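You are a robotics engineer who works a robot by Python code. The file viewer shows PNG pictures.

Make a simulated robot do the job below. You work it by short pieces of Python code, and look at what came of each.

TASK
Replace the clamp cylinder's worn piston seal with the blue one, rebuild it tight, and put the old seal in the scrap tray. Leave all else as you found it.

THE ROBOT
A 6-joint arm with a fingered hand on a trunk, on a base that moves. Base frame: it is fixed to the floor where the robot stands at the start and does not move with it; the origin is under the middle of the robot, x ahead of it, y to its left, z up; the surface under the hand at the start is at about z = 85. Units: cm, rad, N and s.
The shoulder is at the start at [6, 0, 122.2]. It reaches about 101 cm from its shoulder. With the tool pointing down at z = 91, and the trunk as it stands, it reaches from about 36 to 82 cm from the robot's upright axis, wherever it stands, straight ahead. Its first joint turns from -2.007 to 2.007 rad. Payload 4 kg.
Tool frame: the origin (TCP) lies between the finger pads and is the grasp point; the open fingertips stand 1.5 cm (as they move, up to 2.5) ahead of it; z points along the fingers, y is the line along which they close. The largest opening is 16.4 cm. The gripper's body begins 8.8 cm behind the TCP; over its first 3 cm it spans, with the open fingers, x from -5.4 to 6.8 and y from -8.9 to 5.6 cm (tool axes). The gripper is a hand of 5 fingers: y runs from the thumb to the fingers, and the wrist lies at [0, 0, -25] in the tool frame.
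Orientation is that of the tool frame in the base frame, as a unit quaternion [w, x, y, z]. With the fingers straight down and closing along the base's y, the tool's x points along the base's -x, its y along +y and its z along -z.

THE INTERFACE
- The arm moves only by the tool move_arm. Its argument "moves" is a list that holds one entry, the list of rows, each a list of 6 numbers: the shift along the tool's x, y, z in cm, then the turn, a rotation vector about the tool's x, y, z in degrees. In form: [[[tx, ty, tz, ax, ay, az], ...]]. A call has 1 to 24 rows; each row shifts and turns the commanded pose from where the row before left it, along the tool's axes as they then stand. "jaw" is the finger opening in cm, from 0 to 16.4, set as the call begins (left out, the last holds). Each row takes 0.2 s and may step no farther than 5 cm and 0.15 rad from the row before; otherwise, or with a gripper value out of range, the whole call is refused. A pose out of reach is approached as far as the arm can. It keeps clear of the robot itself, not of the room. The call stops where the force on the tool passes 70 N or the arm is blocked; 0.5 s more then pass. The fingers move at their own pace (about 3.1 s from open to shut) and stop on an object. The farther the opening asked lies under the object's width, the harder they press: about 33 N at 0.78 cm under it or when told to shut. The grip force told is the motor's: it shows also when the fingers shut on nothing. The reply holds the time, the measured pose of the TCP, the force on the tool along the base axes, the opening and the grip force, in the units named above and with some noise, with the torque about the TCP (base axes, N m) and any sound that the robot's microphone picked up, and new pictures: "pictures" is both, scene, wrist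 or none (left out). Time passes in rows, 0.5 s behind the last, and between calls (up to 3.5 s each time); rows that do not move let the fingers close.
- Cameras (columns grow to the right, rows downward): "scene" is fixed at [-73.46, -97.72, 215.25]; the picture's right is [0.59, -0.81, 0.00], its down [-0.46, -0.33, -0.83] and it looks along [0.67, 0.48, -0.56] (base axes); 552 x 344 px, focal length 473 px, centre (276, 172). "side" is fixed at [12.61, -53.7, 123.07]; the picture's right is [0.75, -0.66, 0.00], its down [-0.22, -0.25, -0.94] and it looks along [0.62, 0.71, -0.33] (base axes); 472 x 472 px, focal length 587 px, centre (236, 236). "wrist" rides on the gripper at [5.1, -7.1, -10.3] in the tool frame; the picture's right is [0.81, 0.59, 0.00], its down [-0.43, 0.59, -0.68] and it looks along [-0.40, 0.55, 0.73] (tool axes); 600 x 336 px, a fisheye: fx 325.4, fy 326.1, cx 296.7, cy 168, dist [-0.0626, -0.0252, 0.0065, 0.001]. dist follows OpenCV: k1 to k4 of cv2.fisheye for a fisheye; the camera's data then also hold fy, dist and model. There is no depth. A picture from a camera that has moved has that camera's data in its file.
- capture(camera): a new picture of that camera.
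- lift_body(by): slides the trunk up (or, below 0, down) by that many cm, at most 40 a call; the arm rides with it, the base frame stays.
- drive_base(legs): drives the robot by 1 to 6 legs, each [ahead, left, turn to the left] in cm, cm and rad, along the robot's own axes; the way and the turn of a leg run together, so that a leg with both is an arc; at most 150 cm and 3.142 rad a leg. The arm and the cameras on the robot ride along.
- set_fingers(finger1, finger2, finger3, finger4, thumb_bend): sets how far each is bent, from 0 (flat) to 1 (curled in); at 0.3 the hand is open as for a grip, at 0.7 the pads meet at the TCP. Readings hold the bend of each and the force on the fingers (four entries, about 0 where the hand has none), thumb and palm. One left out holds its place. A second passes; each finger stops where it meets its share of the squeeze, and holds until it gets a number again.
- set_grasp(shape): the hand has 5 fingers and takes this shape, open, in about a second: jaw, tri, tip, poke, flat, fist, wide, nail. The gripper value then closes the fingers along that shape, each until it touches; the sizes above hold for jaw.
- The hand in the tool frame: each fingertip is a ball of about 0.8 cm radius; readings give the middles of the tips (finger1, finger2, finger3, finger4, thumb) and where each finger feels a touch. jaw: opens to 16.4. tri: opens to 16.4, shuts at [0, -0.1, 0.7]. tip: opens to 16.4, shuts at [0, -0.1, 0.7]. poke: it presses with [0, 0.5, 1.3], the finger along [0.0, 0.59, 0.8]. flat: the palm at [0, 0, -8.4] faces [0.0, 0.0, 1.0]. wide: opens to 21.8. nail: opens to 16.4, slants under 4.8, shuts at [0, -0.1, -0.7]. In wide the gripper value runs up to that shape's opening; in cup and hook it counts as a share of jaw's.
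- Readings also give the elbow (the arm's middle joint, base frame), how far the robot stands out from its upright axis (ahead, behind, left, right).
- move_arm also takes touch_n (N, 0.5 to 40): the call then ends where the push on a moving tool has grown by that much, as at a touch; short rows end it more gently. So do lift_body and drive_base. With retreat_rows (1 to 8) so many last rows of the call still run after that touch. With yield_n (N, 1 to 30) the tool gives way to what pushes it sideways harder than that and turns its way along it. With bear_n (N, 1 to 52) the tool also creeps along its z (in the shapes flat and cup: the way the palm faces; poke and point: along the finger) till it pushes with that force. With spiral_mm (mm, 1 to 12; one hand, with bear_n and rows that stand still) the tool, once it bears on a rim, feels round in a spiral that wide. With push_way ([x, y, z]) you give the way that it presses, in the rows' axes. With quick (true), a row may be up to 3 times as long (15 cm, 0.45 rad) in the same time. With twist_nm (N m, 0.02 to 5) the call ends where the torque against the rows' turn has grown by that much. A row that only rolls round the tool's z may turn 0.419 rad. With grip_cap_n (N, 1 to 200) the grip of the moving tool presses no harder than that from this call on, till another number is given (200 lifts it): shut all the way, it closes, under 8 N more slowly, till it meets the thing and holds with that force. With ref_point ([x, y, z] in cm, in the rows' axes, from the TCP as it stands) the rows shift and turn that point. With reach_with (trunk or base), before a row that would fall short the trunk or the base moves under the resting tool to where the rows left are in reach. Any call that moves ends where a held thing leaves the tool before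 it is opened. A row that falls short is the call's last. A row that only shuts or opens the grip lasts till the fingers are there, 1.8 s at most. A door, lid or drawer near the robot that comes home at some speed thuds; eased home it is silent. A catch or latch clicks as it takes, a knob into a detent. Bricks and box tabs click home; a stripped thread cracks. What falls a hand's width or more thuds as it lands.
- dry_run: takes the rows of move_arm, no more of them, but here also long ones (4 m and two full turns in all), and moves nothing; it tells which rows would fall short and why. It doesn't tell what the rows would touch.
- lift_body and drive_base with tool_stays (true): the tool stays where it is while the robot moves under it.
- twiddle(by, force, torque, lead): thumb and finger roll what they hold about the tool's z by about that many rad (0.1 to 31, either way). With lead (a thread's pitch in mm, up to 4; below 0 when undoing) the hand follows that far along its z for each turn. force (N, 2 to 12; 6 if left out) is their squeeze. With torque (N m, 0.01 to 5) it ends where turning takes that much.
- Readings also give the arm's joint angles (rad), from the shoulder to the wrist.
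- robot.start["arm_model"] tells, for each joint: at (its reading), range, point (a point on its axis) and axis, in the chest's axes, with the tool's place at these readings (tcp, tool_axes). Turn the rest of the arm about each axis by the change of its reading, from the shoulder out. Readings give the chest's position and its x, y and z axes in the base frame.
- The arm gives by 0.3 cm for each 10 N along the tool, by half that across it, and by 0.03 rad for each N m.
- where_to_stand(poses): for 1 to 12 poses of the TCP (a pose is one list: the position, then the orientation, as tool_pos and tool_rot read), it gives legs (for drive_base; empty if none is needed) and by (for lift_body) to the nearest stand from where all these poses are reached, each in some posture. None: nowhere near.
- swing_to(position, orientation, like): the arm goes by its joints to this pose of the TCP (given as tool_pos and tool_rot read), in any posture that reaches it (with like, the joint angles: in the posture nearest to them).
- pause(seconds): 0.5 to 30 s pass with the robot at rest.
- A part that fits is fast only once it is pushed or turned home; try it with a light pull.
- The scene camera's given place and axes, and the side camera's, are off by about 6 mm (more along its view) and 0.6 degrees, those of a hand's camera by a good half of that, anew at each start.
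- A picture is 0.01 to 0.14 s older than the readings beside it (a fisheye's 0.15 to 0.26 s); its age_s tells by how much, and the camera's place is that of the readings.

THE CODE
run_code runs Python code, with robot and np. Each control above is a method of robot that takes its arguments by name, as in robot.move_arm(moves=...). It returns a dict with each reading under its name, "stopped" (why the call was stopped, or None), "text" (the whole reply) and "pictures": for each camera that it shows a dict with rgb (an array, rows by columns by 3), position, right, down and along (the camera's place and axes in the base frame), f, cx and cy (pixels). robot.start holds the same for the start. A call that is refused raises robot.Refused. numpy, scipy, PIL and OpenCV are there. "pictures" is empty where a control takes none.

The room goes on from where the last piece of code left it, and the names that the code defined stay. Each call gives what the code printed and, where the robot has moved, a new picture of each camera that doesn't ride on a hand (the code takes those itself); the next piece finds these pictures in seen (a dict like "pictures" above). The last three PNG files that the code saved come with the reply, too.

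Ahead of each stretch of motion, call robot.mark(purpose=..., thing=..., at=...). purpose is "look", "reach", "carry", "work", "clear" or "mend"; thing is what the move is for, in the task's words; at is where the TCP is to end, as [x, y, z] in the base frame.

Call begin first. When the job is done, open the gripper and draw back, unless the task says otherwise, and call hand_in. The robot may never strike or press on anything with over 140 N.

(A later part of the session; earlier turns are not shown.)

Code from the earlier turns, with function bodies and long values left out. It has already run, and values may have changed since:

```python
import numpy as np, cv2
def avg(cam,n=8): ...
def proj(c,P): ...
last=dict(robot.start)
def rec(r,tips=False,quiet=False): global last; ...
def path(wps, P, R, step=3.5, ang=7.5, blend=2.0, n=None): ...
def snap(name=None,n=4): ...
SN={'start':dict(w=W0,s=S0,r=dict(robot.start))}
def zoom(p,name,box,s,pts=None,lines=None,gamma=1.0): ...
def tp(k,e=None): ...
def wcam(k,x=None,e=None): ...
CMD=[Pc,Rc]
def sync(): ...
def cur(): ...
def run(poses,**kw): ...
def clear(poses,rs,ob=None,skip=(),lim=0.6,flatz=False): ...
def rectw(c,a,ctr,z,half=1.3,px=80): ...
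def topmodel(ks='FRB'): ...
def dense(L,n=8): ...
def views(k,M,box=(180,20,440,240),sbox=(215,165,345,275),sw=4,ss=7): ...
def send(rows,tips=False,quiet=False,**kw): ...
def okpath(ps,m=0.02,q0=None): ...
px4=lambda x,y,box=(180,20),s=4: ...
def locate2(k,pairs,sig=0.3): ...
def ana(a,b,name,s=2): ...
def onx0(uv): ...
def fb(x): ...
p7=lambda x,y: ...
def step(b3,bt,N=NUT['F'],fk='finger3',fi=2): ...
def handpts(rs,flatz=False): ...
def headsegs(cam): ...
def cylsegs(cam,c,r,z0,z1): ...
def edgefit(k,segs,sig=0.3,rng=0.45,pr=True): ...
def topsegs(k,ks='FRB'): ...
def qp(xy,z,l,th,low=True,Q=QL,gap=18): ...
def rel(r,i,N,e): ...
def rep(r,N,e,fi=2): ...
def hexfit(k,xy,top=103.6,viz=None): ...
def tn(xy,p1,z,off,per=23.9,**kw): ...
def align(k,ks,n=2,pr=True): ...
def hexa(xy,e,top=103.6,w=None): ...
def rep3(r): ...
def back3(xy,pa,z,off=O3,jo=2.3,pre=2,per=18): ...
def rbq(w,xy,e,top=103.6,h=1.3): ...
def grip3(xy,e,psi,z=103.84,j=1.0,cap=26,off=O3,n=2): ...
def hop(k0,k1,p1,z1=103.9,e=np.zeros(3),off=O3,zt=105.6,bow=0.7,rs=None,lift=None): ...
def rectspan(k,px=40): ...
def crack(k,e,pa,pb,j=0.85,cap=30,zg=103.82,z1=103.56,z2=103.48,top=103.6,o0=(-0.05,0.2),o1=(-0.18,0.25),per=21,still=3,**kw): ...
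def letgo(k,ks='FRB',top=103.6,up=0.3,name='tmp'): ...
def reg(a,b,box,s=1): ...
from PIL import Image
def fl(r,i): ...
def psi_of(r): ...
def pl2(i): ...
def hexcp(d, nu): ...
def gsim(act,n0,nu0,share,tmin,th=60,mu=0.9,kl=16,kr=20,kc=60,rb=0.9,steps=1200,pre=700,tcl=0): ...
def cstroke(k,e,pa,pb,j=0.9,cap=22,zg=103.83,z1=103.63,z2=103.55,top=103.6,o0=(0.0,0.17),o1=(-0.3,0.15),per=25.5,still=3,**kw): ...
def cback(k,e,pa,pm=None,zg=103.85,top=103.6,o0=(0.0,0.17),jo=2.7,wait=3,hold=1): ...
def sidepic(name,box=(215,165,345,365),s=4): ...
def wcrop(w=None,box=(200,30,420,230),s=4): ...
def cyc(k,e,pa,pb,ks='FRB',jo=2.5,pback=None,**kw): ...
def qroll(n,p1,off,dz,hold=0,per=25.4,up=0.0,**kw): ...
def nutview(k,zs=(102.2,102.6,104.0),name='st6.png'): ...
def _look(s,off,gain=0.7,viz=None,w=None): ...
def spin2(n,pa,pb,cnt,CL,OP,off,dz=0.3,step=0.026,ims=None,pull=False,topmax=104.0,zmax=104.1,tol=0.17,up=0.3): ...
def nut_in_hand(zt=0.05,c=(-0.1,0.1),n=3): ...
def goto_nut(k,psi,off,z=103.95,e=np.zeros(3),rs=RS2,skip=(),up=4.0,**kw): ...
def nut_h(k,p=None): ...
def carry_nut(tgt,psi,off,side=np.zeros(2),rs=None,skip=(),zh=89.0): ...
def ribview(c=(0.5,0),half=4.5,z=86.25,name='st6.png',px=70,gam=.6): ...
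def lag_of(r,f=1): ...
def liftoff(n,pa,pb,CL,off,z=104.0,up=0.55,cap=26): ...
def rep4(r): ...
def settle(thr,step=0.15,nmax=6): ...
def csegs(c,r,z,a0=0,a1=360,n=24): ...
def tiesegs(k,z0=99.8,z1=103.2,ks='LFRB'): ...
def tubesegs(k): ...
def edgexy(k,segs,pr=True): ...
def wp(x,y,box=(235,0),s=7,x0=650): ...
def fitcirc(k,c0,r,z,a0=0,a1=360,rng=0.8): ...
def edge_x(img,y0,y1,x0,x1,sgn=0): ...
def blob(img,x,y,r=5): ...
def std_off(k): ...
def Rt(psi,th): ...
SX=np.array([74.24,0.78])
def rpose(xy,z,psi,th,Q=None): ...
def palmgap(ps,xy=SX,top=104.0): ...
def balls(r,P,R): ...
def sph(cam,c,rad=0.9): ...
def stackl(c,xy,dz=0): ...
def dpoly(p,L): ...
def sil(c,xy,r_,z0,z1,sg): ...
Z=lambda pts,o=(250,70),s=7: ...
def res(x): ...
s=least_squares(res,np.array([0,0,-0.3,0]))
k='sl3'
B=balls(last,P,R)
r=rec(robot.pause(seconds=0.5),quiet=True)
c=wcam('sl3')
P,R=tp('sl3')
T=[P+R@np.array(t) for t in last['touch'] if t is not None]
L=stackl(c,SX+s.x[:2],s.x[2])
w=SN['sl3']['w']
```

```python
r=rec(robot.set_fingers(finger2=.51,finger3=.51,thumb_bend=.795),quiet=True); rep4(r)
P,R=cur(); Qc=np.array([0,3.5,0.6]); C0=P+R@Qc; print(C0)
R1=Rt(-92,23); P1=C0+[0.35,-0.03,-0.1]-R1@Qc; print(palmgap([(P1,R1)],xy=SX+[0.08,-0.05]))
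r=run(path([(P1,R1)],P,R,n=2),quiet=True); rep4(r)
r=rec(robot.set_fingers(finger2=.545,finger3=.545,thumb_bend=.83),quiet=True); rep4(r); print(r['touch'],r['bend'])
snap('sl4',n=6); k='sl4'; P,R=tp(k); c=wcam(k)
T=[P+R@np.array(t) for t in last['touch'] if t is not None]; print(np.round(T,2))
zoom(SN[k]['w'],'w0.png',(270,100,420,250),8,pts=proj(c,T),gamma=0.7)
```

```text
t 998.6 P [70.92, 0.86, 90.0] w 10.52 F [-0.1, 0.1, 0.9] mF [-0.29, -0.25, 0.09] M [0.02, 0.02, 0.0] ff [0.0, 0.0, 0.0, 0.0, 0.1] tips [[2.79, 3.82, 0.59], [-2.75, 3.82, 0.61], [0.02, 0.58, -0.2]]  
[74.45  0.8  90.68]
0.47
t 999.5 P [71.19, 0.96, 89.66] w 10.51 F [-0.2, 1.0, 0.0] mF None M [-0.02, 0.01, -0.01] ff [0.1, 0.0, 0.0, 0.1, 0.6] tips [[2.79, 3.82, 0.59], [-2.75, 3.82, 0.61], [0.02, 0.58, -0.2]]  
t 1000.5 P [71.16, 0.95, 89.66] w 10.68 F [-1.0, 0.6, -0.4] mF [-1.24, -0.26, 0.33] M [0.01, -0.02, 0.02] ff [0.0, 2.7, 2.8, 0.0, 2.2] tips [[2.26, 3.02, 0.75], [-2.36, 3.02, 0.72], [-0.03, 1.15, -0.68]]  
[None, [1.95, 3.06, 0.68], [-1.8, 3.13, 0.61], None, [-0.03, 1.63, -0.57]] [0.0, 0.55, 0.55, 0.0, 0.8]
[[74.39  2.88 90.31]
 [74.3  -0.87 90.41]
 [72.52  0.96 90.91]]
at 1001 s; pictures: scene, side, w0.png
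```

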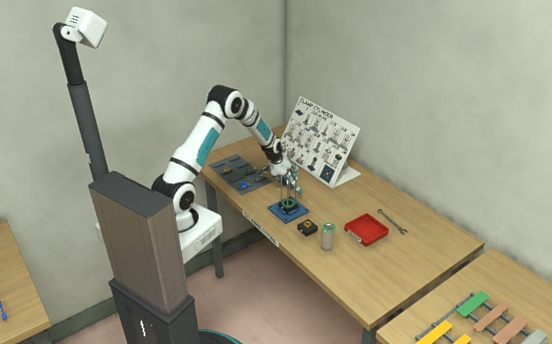

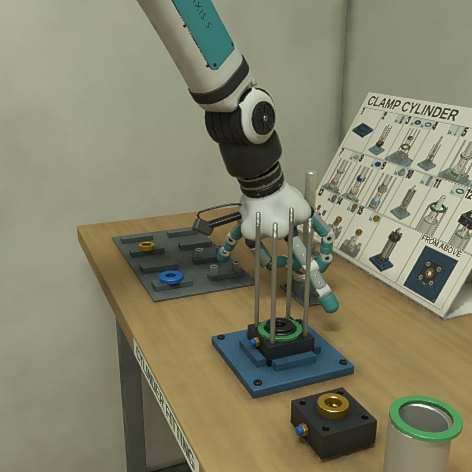

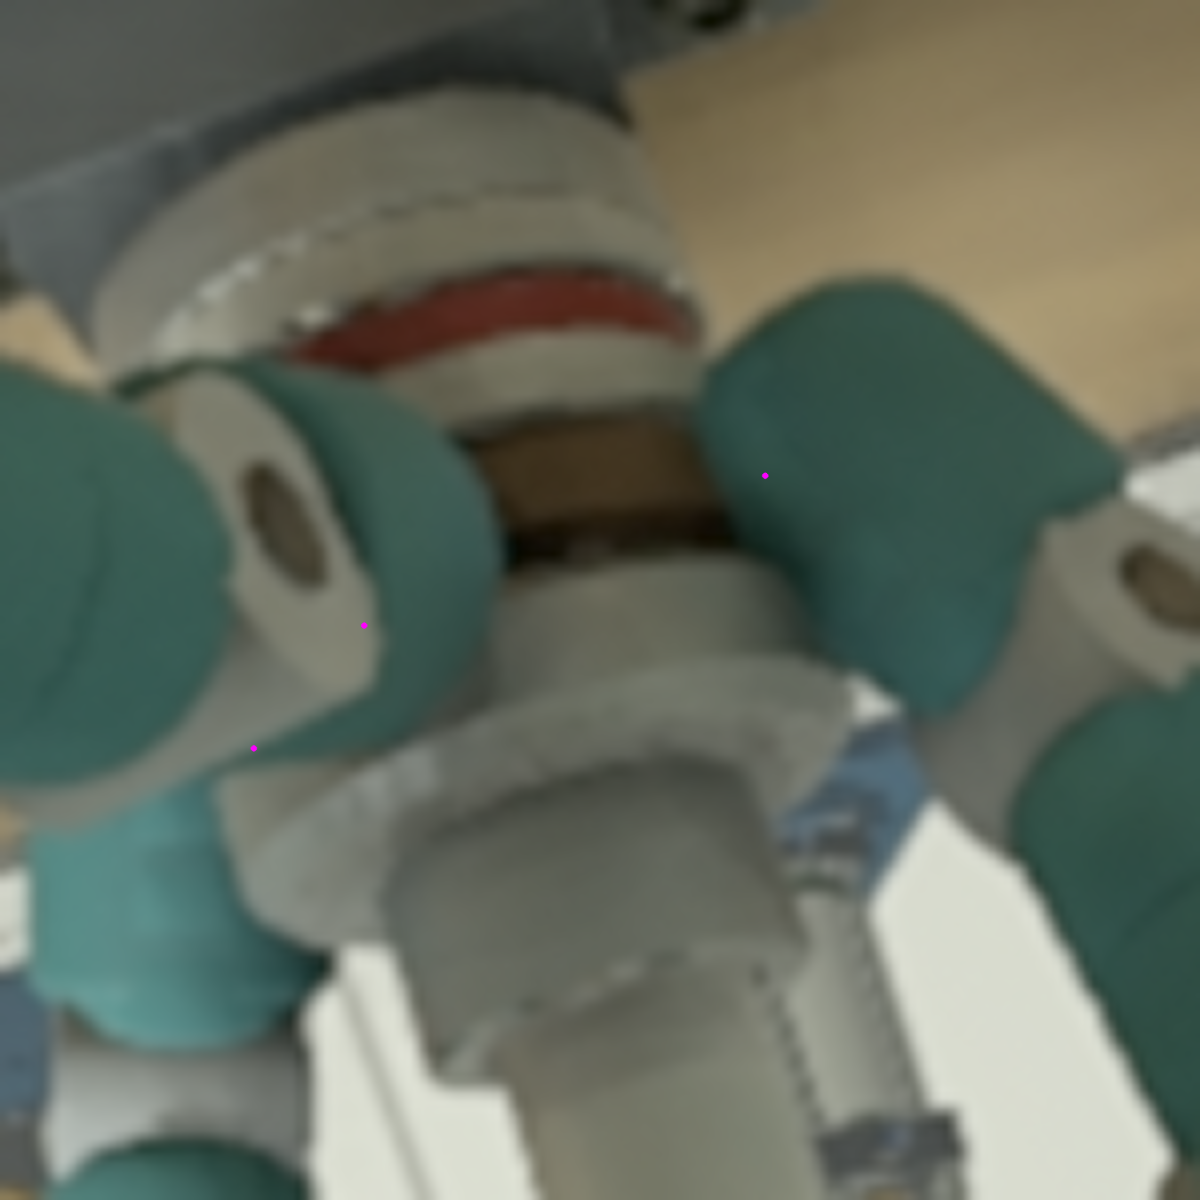

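```python
P,R=cur()
robot.mark(purpose='carry',thing='worn piston seal with the follower on it',at=[62.0,22.5,88.0])
r=run([(P+[0,0,h],R) for h in (0.15,0.4,0.8,1.2,1.5)],quiet=True); rep4(r); print(r['touch'])
snap('sl5',n=6); k='sl5'; P,R=tp(k); c=wcam(k)
T=[P+R@np.array(t) for t in last['touch'] if t is not None]; print(np.round(T,2))
zoom(SN[k]['w'],'w0.png',(250,70,420,250),7,pts=proj(c,T),gamma=0.7)
zoom(SN[k]['s'],'s0.png',(260,160,360,320),7,gamma=0.8)
```

```text
t 1002.0 P [71.22, 0.84, 91.09] w 10.65 F [-4.8, -0.1, 3.4] mF None M [-0.03, -0.12, -0.01] ff [0.0, 1.3, 0.6, 0.0, 6.2] tips [[2.65, 3.44, 0.74], [-2.52, 3.34, 0.71], [-0.03, 1.14, -0.66]] stopped in row 5: the held thing left the tool; the commanded pose is now the measured one 
[None, [2.0, 3.25, 0.78], [-1.74, 3.32, 0.7], None, [-0.15, 1.3, 0.11]]
[[74.53  2.73 91.61]
 [74.42 -1.01 91.72]
 [72.39  0.66 91.47]]
at 1002 s; pictures: scene, side, w0.png, s0.png
```

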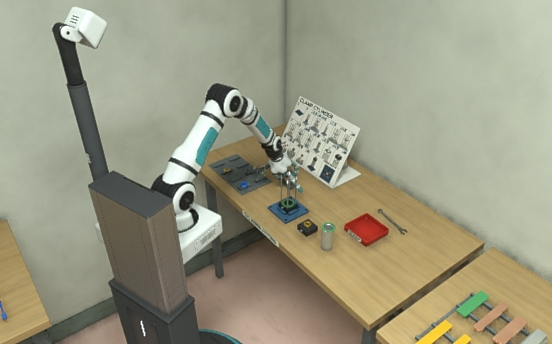

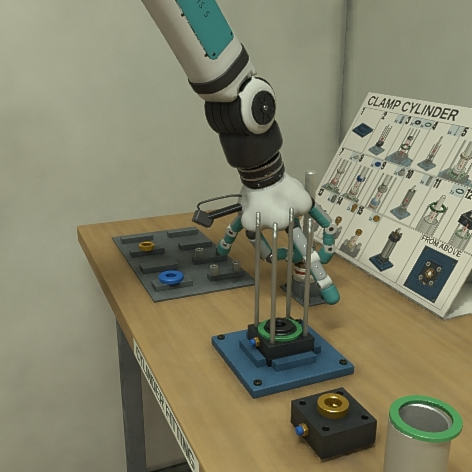

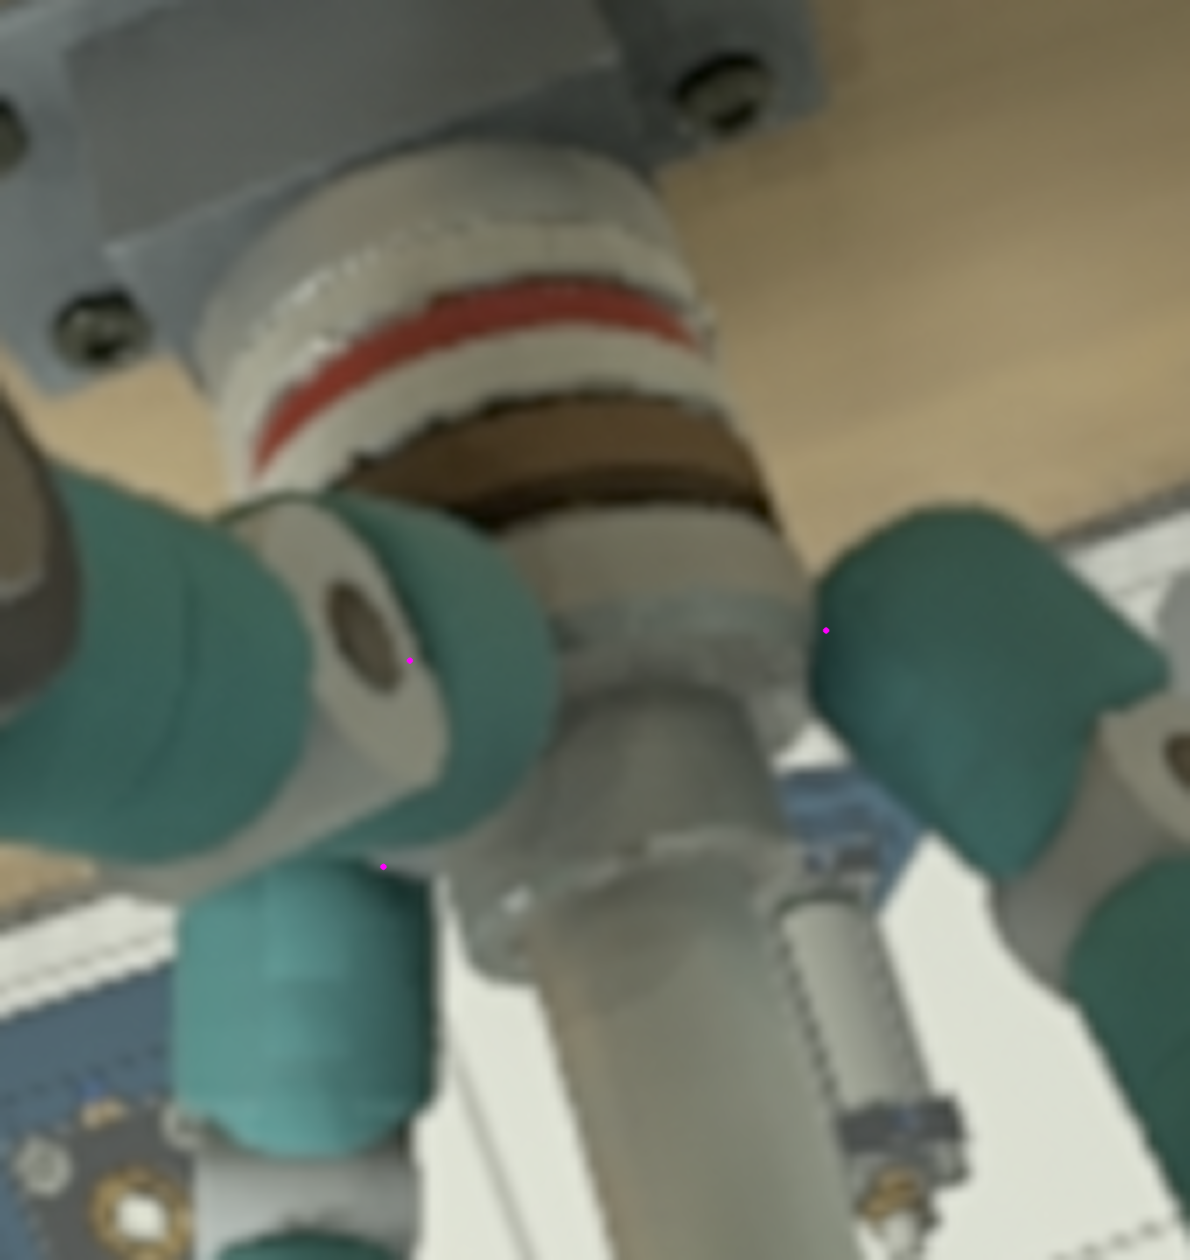

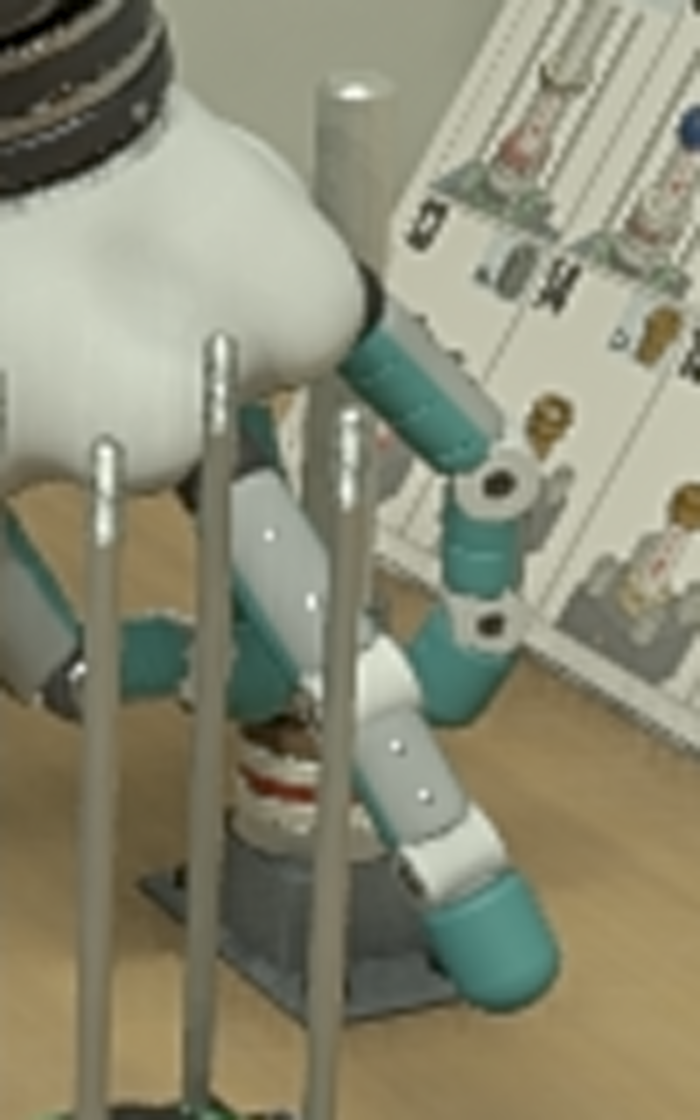

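```python
print(list(SN.keys()))
ims=[]
for k in ['std0','std3','sl0','rod3','rod5','sl5']:
    ims.append(zoom(SN[k]['w'],None,(0,0,600,336),1.5,gamma=0.9))
Image.fromarray(np.vstack([np.hstack(ims[i:i+2]) for i in (0,2,4)])).save('a.png')
sd=avg('side',16); zoom(sd,'s0.png',(310,85,472,325),7,gamma=1.2)
```

```text
['start', 'h1', 'nL1', 'nL2', 'nL3', 'nL3b', 'nL4', 'nL5', 'nL6', 'a0', 'a1', 'a2', 'a3', 'b0', 'b1', 'b2', 'b3', 'b4', 'c0', 'c1', 'c2', 'c3', 'c4', 'c5', 'd0', 'd1', 'd2', 'd3', 'g0', 'g1', 'g2', 'g3', 'g4', 'g5', 'g6', 'g7', 'g8', 'g9', 'w0', 'w1', 'w2', 'e0', 'e1', 'e2', 'n0', 'B1', 'B2', 'B3', 'B4', 'B5', 'B6', 'T0', 'T1', 'F0', 'tF0', 'tF1', 'tF2', 'tF3', 'tF4', 'tF5', 'tF6', 'tF7', 'tF8', 'tF9', 'tF10', 'tF11', 'tF12', 'tB0', 'tB1', 'tB2', 'R0', 'R1', 'R2', 'R3', 'R4', 'R5', 'R6', 'R7', 'R8', 'R9', 'R10', 'R11', 'R12', 'R13', 'R14', 'tmp', 'R15', 'R16', 'R17', 'F1', 'F2', 'F3', 'F4', 'F5', 'F6', 'F7', 'head0', 'head1', 'head2', 'head3', 'tube0', 'tube1', 'tube2', 'tube3', 'tube4', 'tube5', 'tube6', 'rod0', 'stack', 'rod1', 'rod2', 'rod3', 'rod4', 'rod5', 'std0', 'std1', 'std2', 'std3', 'sl0', 'sl1', 'sl2', 'sl3', 'sl4', 'sl5']
at 1002 s; pictures: a.png, s0.png
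```

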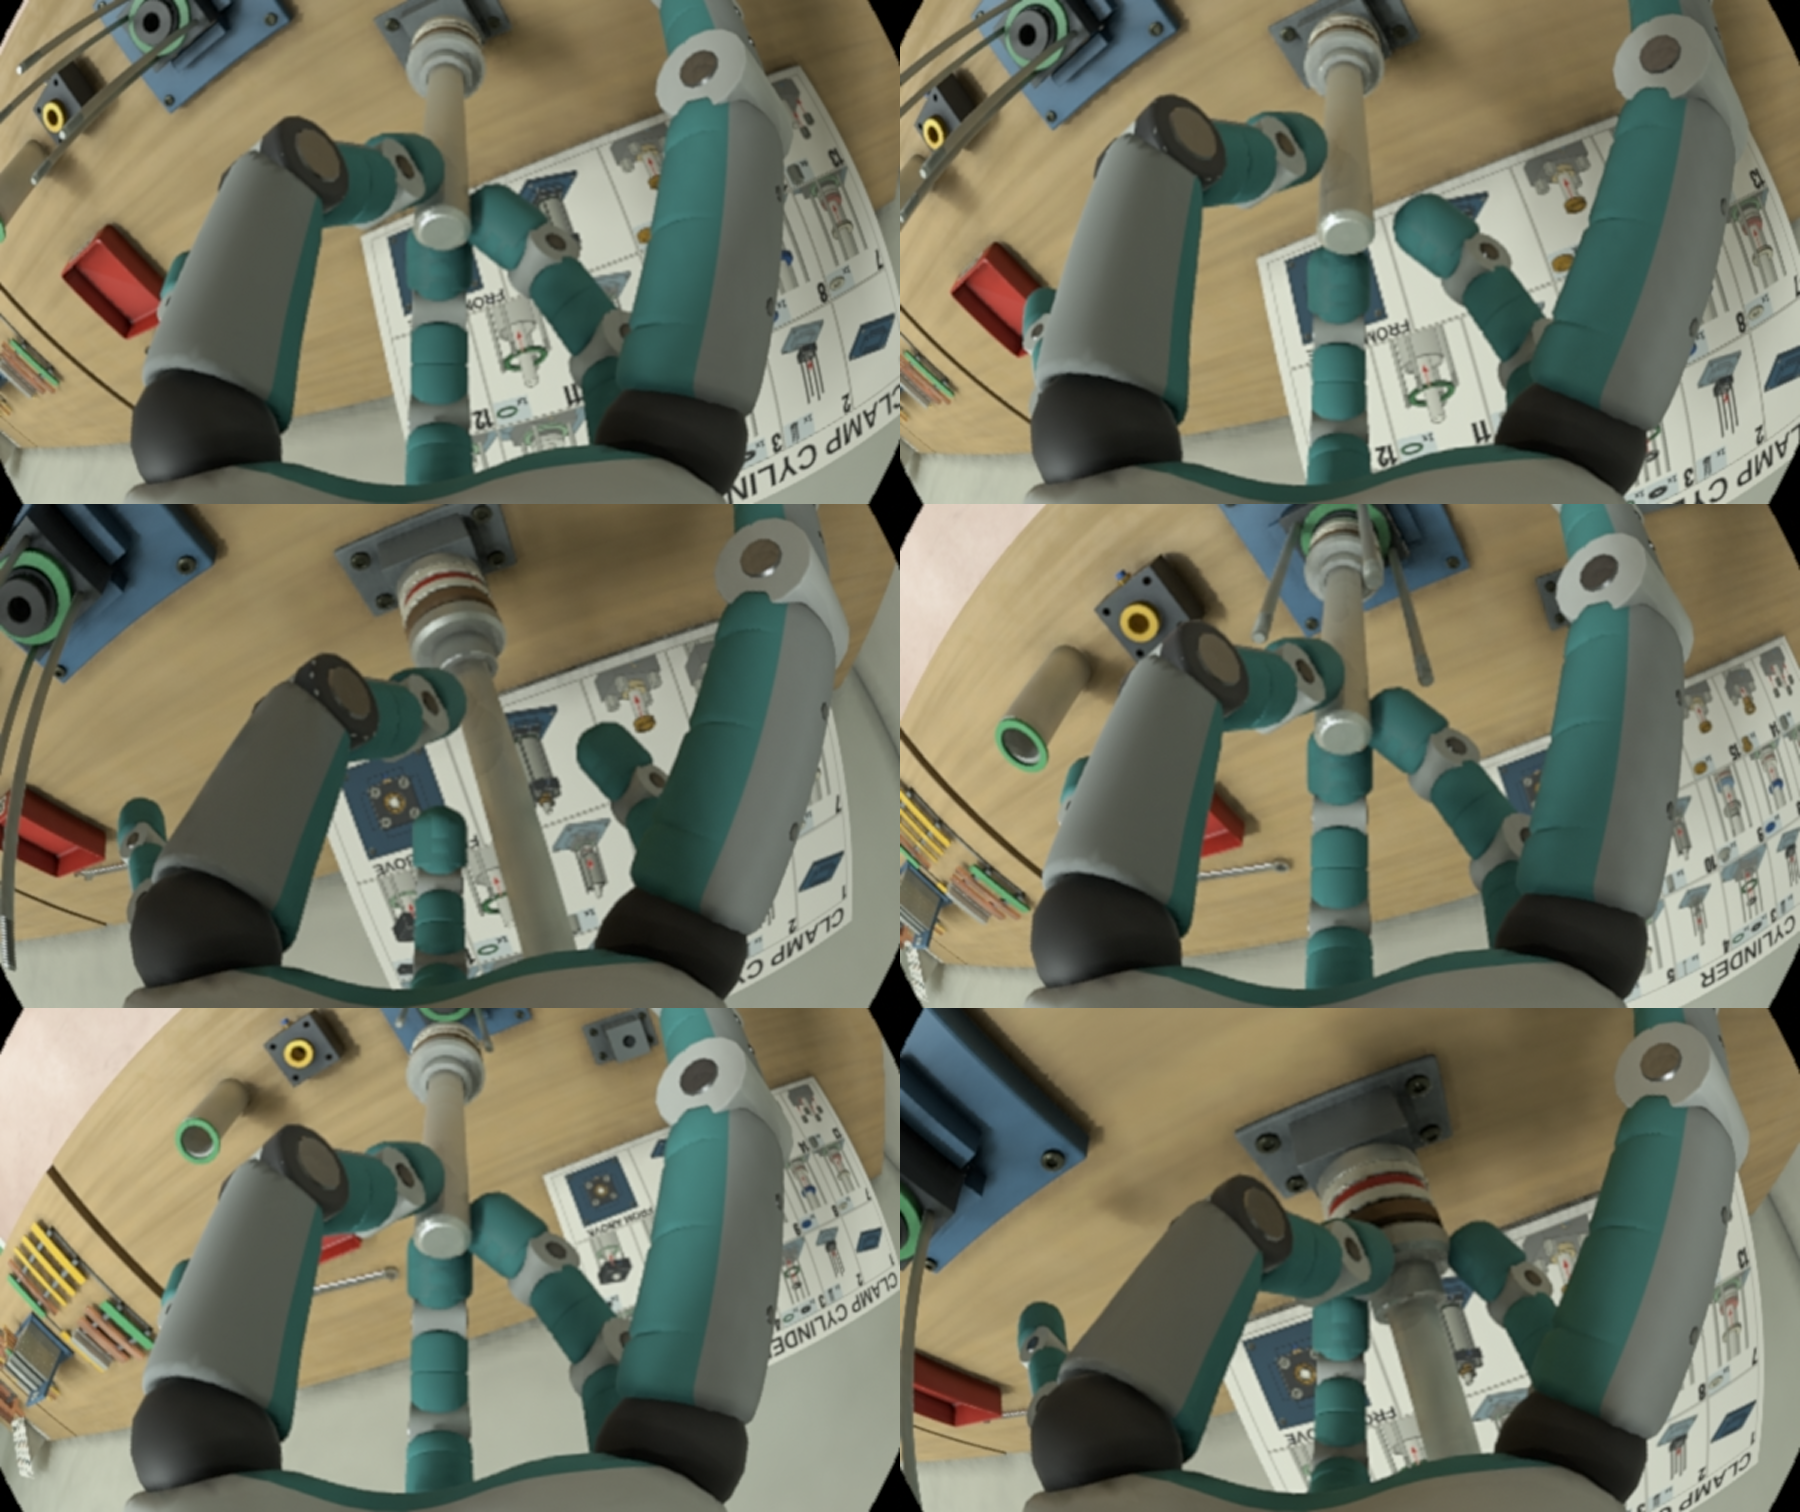

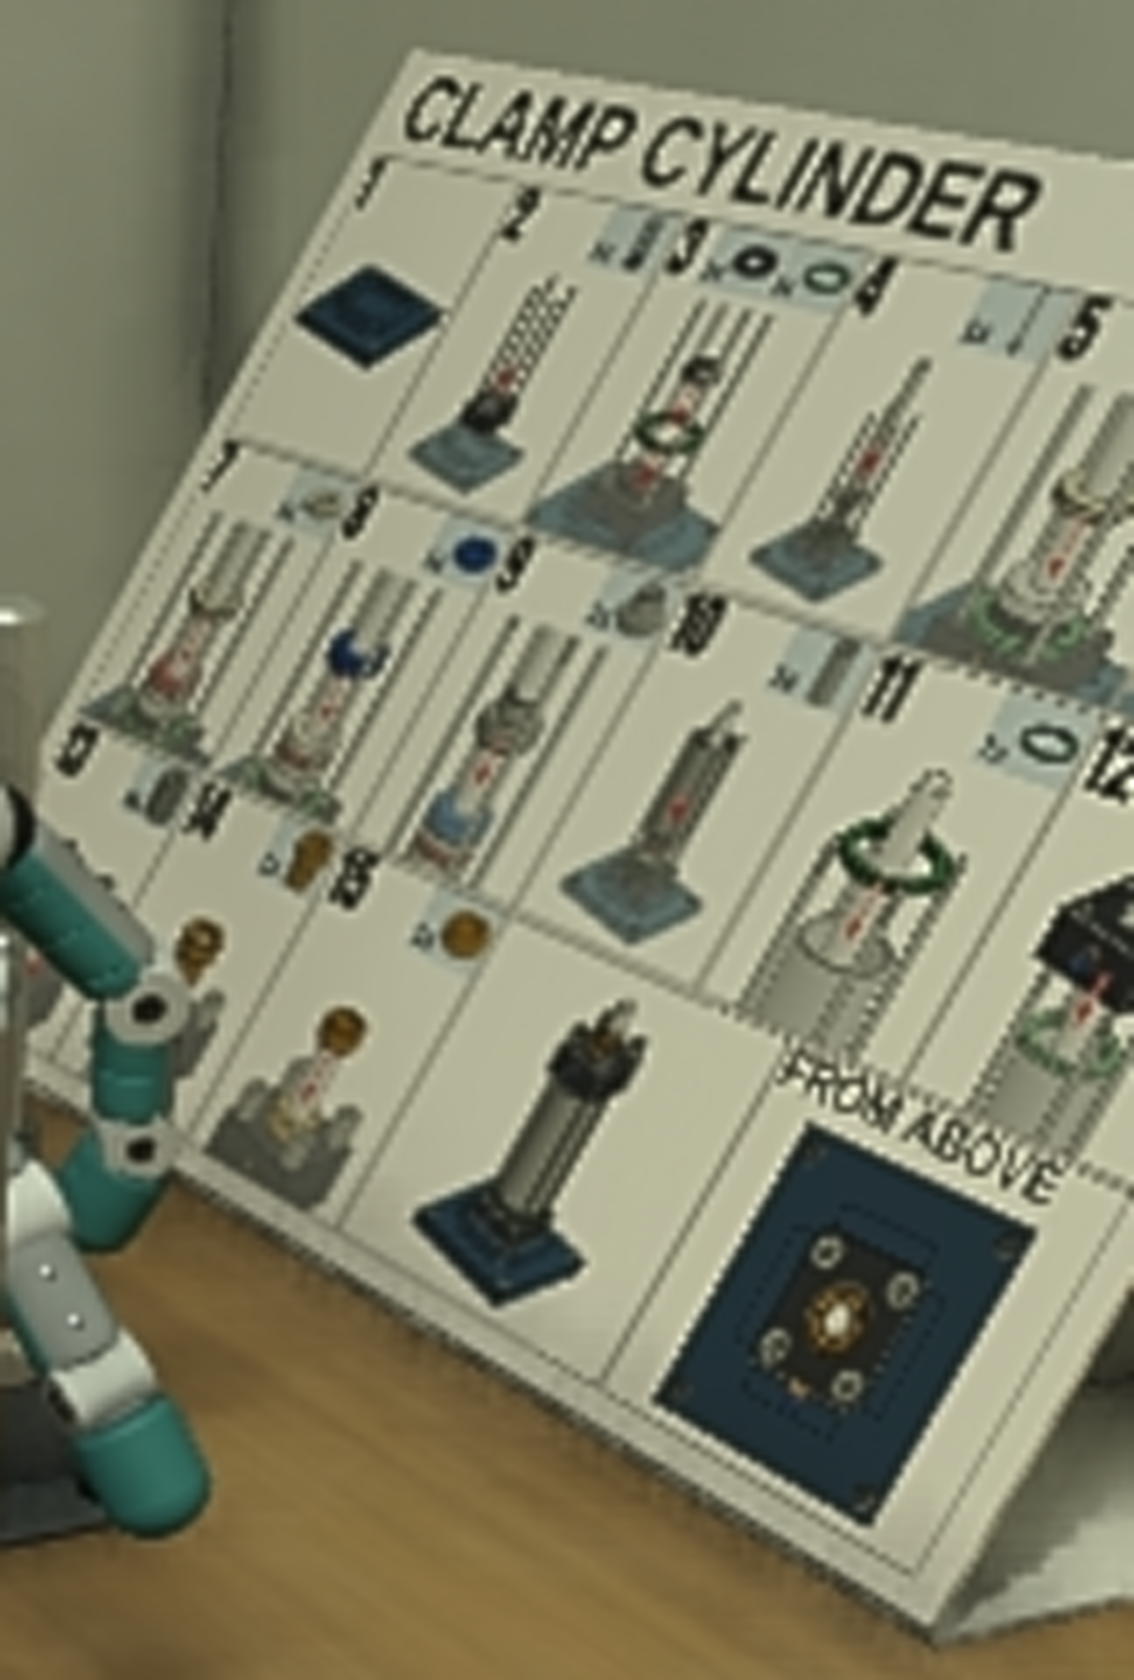

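```python
P,R=cur(); print(P,R.round(2))
R1=Rt(-92,23); P1=np.array([71.2,0.85,90.65])
robot.mark(purpose='mend',thing='piston follower above the worn seal',at=[float(x) for x in P1])
r=rec(robot.set_fingers(finger2=.5,finger3=.5,thumb_bend=.75),quiet=True); rep4(r)
r=run(path([(P1,R1)],P,R,n=2),quiet=True); rep4(r)
snap('fo0',n=6)
r=rec(robot.set_fingers(finger2=.545,finger3=.545),quiet=True); rep4(r); print(r['touch'],r['bend'],r['grasp_force'])
snap('fo1',n=6); k='fo1'; P,R=tp(k); c=wcam(k)
T=[P+R@np.array(t) for t in last['touch'] if t is not None]; print(np.round(T,2))
a=zoom(SN['fo0']['w'],None,(260,70,420,250),5,gamma=0.7); b=zoom(SN[k]['w'],None,(260,70,420,250),5,pts=proj(c,T),gamma=0.7)
Image.fromarray(np.hstack([a,b])).save('w0.png')
```

```text
[71.16  0.85 91.06] [[ 0.04  0.92  0.39]
 [ 1.   -0.03 -0.02]
 [-0.    0.39 -0.92]]
t 1003.1 P [71.17, 0.78, 90.76] w 10.35 F [-0.2, -0.5, 0.4] mF [-1.55, 0.23, 2.08] M [-0.03, 0.0, 0.01] ff [0.0, 0.0, 0.0, 0.1, 0.0] tips [[2.96, 3.92, 0.66], [-2.96, 3.9, 0.71], [0.05, -0.03, 0.1]]  
t 1003.8 P [71.17, 0.79, 90.3] w 10.36 F [-0.5, -0.3, 0.3] mF None M [-0.03, 0.05, 0.01] ff [0.0, 0.0, 0.0, 0.0, 0.0] tips [[2.96, 3.92, 0.66], [-2.96, 3.9, 0.71], [0.01, 0.08, 0.1]]  
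t 1005.0 P [71.35, 0.77, 90.32] w 10.36 F [3.3, 0.7, 1.2] mF [0.89, 0.2, 0.63] M [-0.01, -0.02, 0.02] ff [0.0, 5.0, 4.2, 0.1, 0.0] tips [[2.54, 3.18, 0.62], [-2.41, 3.14, 0.66], [0.01, 0.08, 0.1]]  
[None, [1.9, 3.05, 0.5], [-1.94, 3.22, 0.58], None, None] [0.0, 0.54, 0.54, 0.0, 0.76] 5.4
[[74.48  2.7  91.14]
 [74.52 -1.15 91.14]]
at 1005 s; pictures: scene, side, w0.png
```

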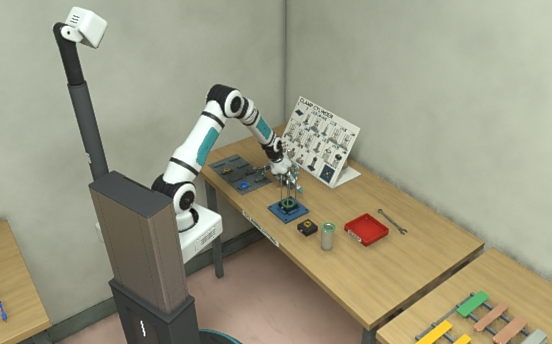

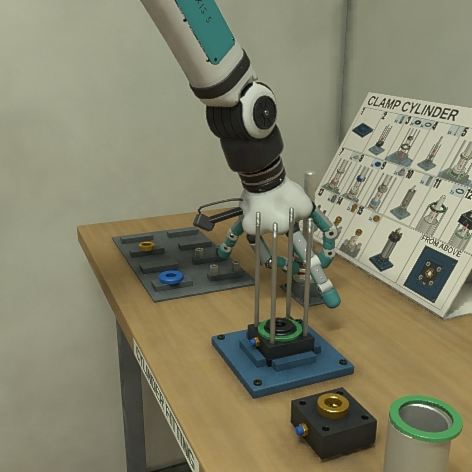

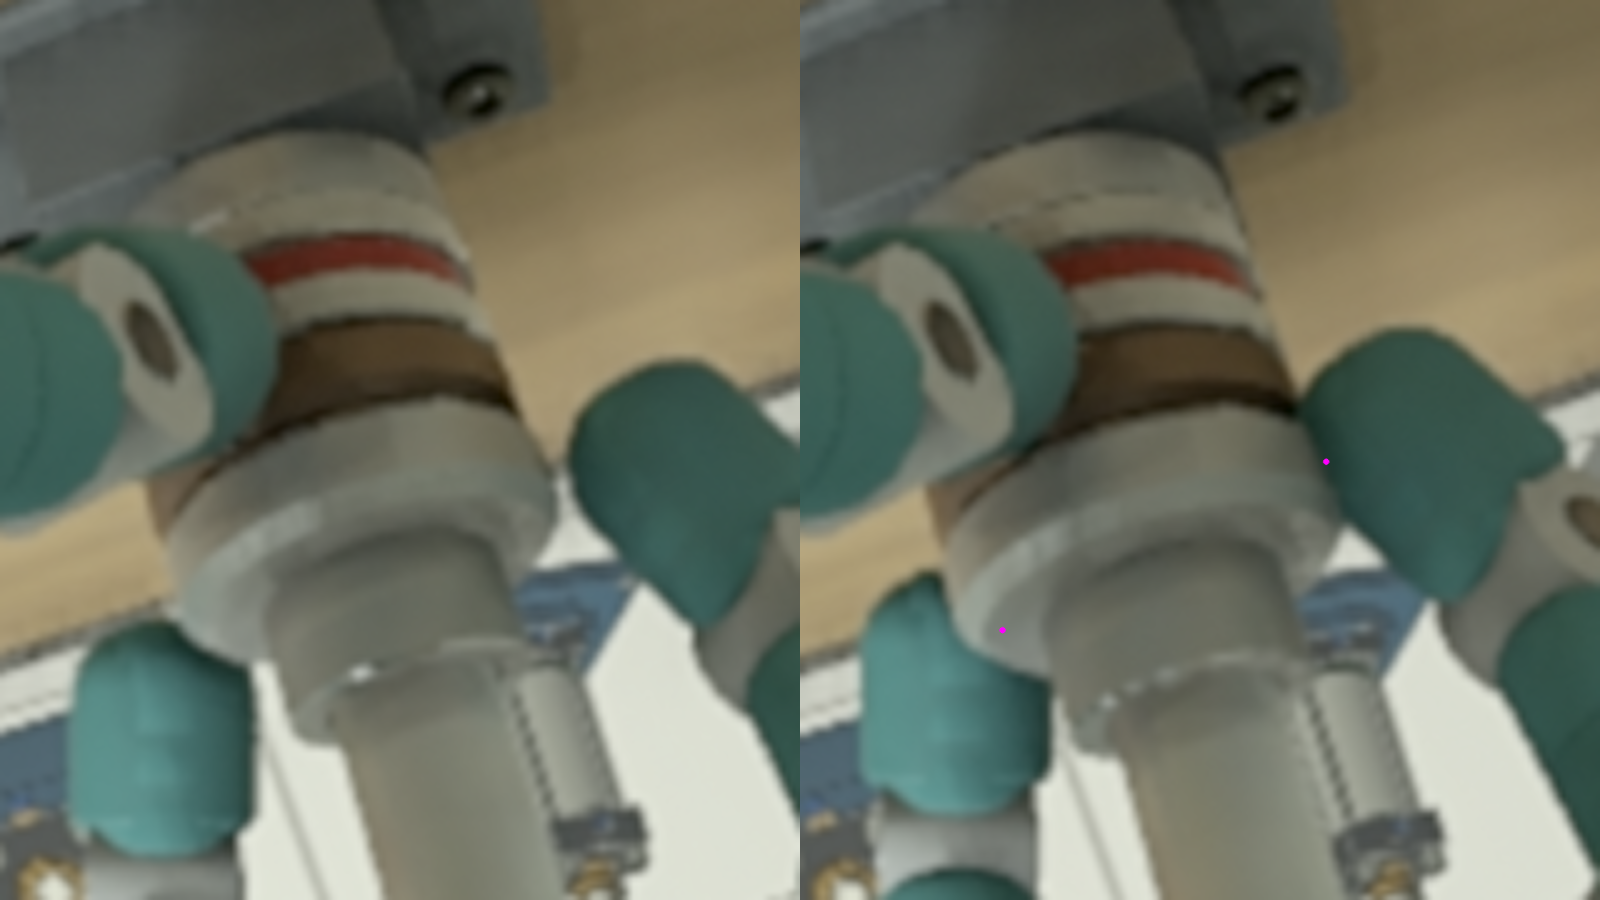

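```python
sync(); CMD[1]=Rt(-92,23); P,R=cur(); print(P)
robot.mark(purpose='carry',thing='piston follower',at=[62.0,22.5,87.0])
r=run([(P+[0.04*min(1,h/0.4),0,h],R) for h in (0.15,0.4,0.8,1.2,1.5,1.5,1.5)],quiet=True); rep4(r); print(r['touch'])
snap('fo2',n=6); k='fo2'; P,R=tp(k); c=wcam(k)
T=[P+R@np.array(t) for t in last['touch'] if t is not None]; print(np.round(T,2))
zoom(SN[k]['w'],'w0.png',(250,50,420,250),6,pts=proj(c,T) if T else None,gamma=0.7)
zoom(SN[k]['s'],'s0.png',(260,160,360,320),7,gamma=0.8)
```

```text
[71.41  0.91 90.41]
t 1006.5 P [71.43, 0.79, 91.9] w 10.36 F [0.2, -0.9, -4.0] mF [-0.27, 0.56, -3.2] M [0.03, 0.1, 0.0] ff [0.0, 4.4, 4.2, 0.1, 0.7] tips [[2.46, 3.08, 0.62], [-2.41, 3.14, 0.66], [0.01, 0.08, 0.1]]  
[None, [1.79, 2.97, 0.57], [-1.97, 2.89, 0.67], None, [-0.08, 0.77, 0.36]]
[[74.56  2.56 92.57]
 [74.38 -1.19 92.45]
 [72.38  0.77 91.91]]
at 1007 s; pictures: scene, side, w0.png, s0.png
```

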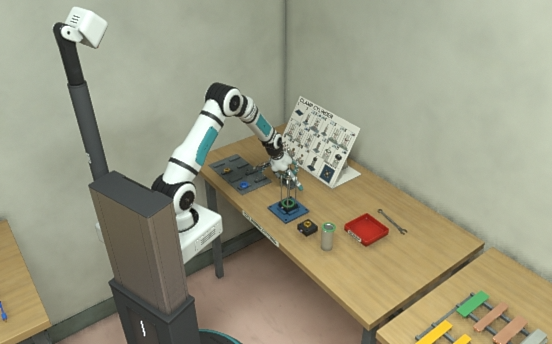

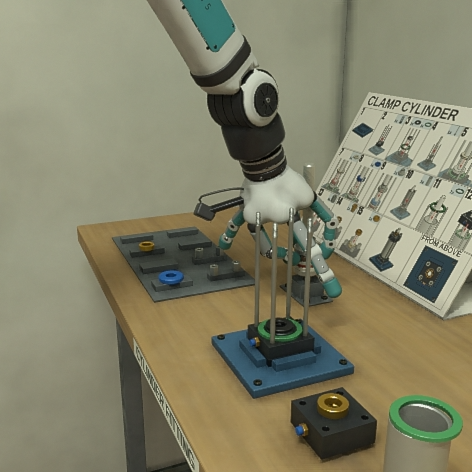

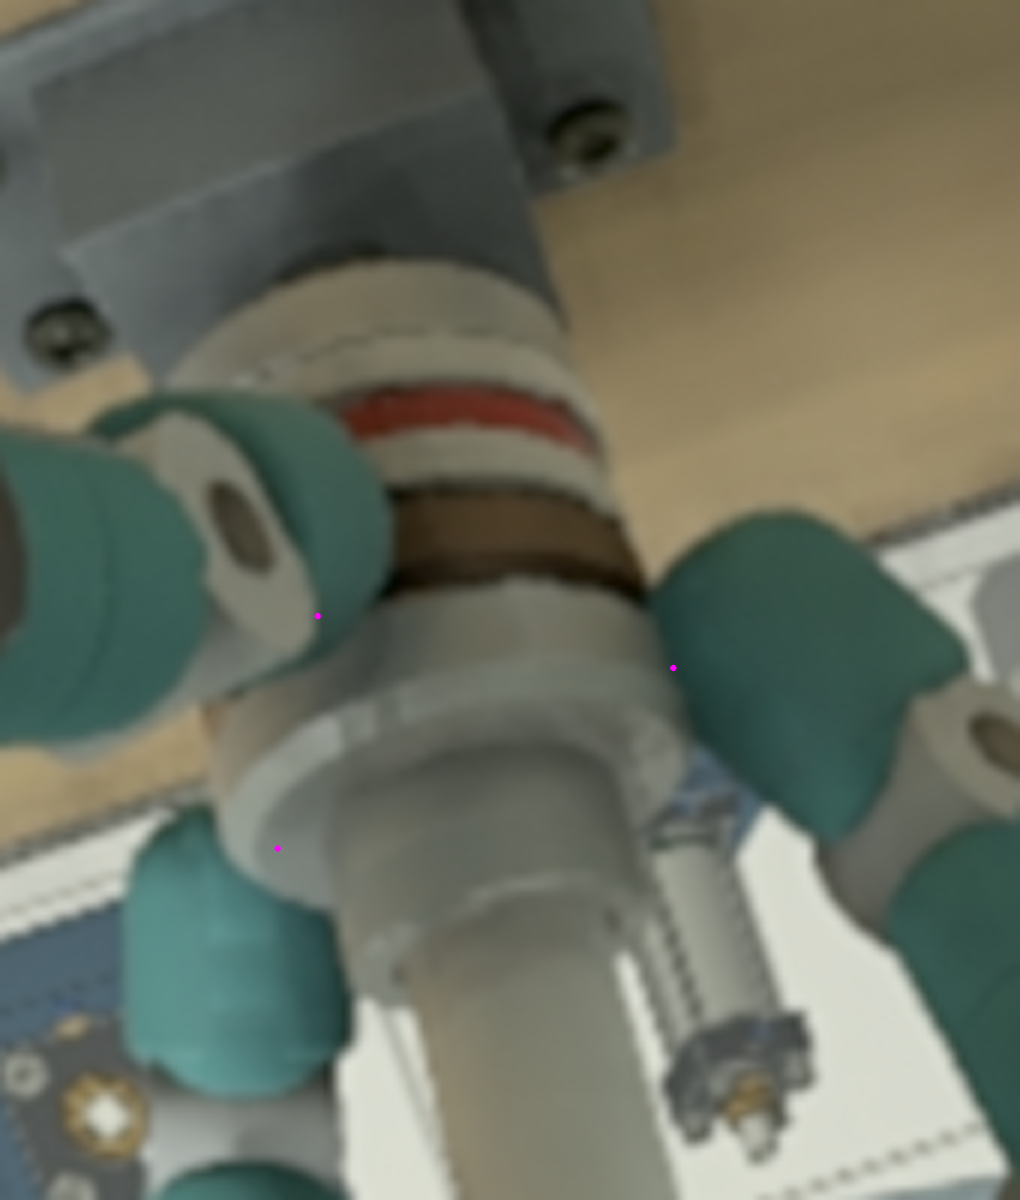

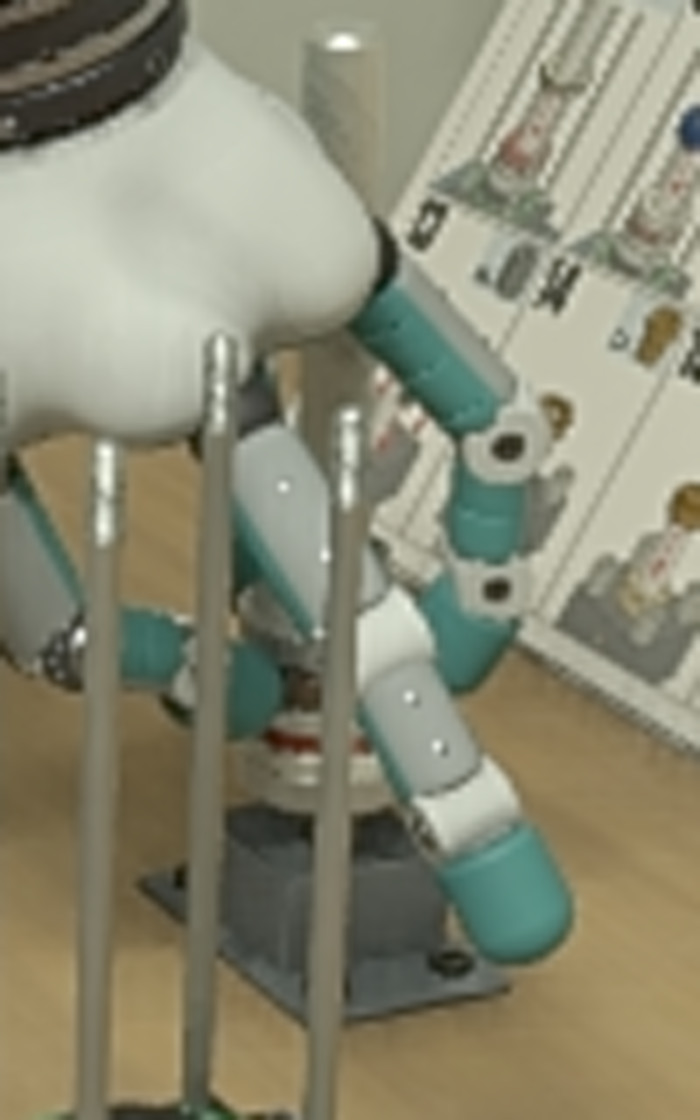

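```python
snap('fo2b',n=16)
ims=[]
for k in ['sl2','sl4','sl5','fo0','fo1','fo2b']:
    a=SN[k]['w']['f32'][100:240,280:390]; a=cv2.resize(a,None,fx=5.5,fy=5.5,interpolation=cv2.INTER_LANCZOS4)
    a=a+1.2*(a-cv2.GaussianBlur(a,(0,0),7)); ims.append(np.clip((a-30)*1.7,0,255).astype(np.uint8))
Image.fromarray(np.vstack([np.hstack(ims[:3]),np.hstack(ims[3:])])).save('a.png')
zoom(SN['fo2b']['w'],'w1.png',(0,0,600,336),3,gamma=0.9)
```

```text
at 1007 s; pictures: a.png, w1.png
```

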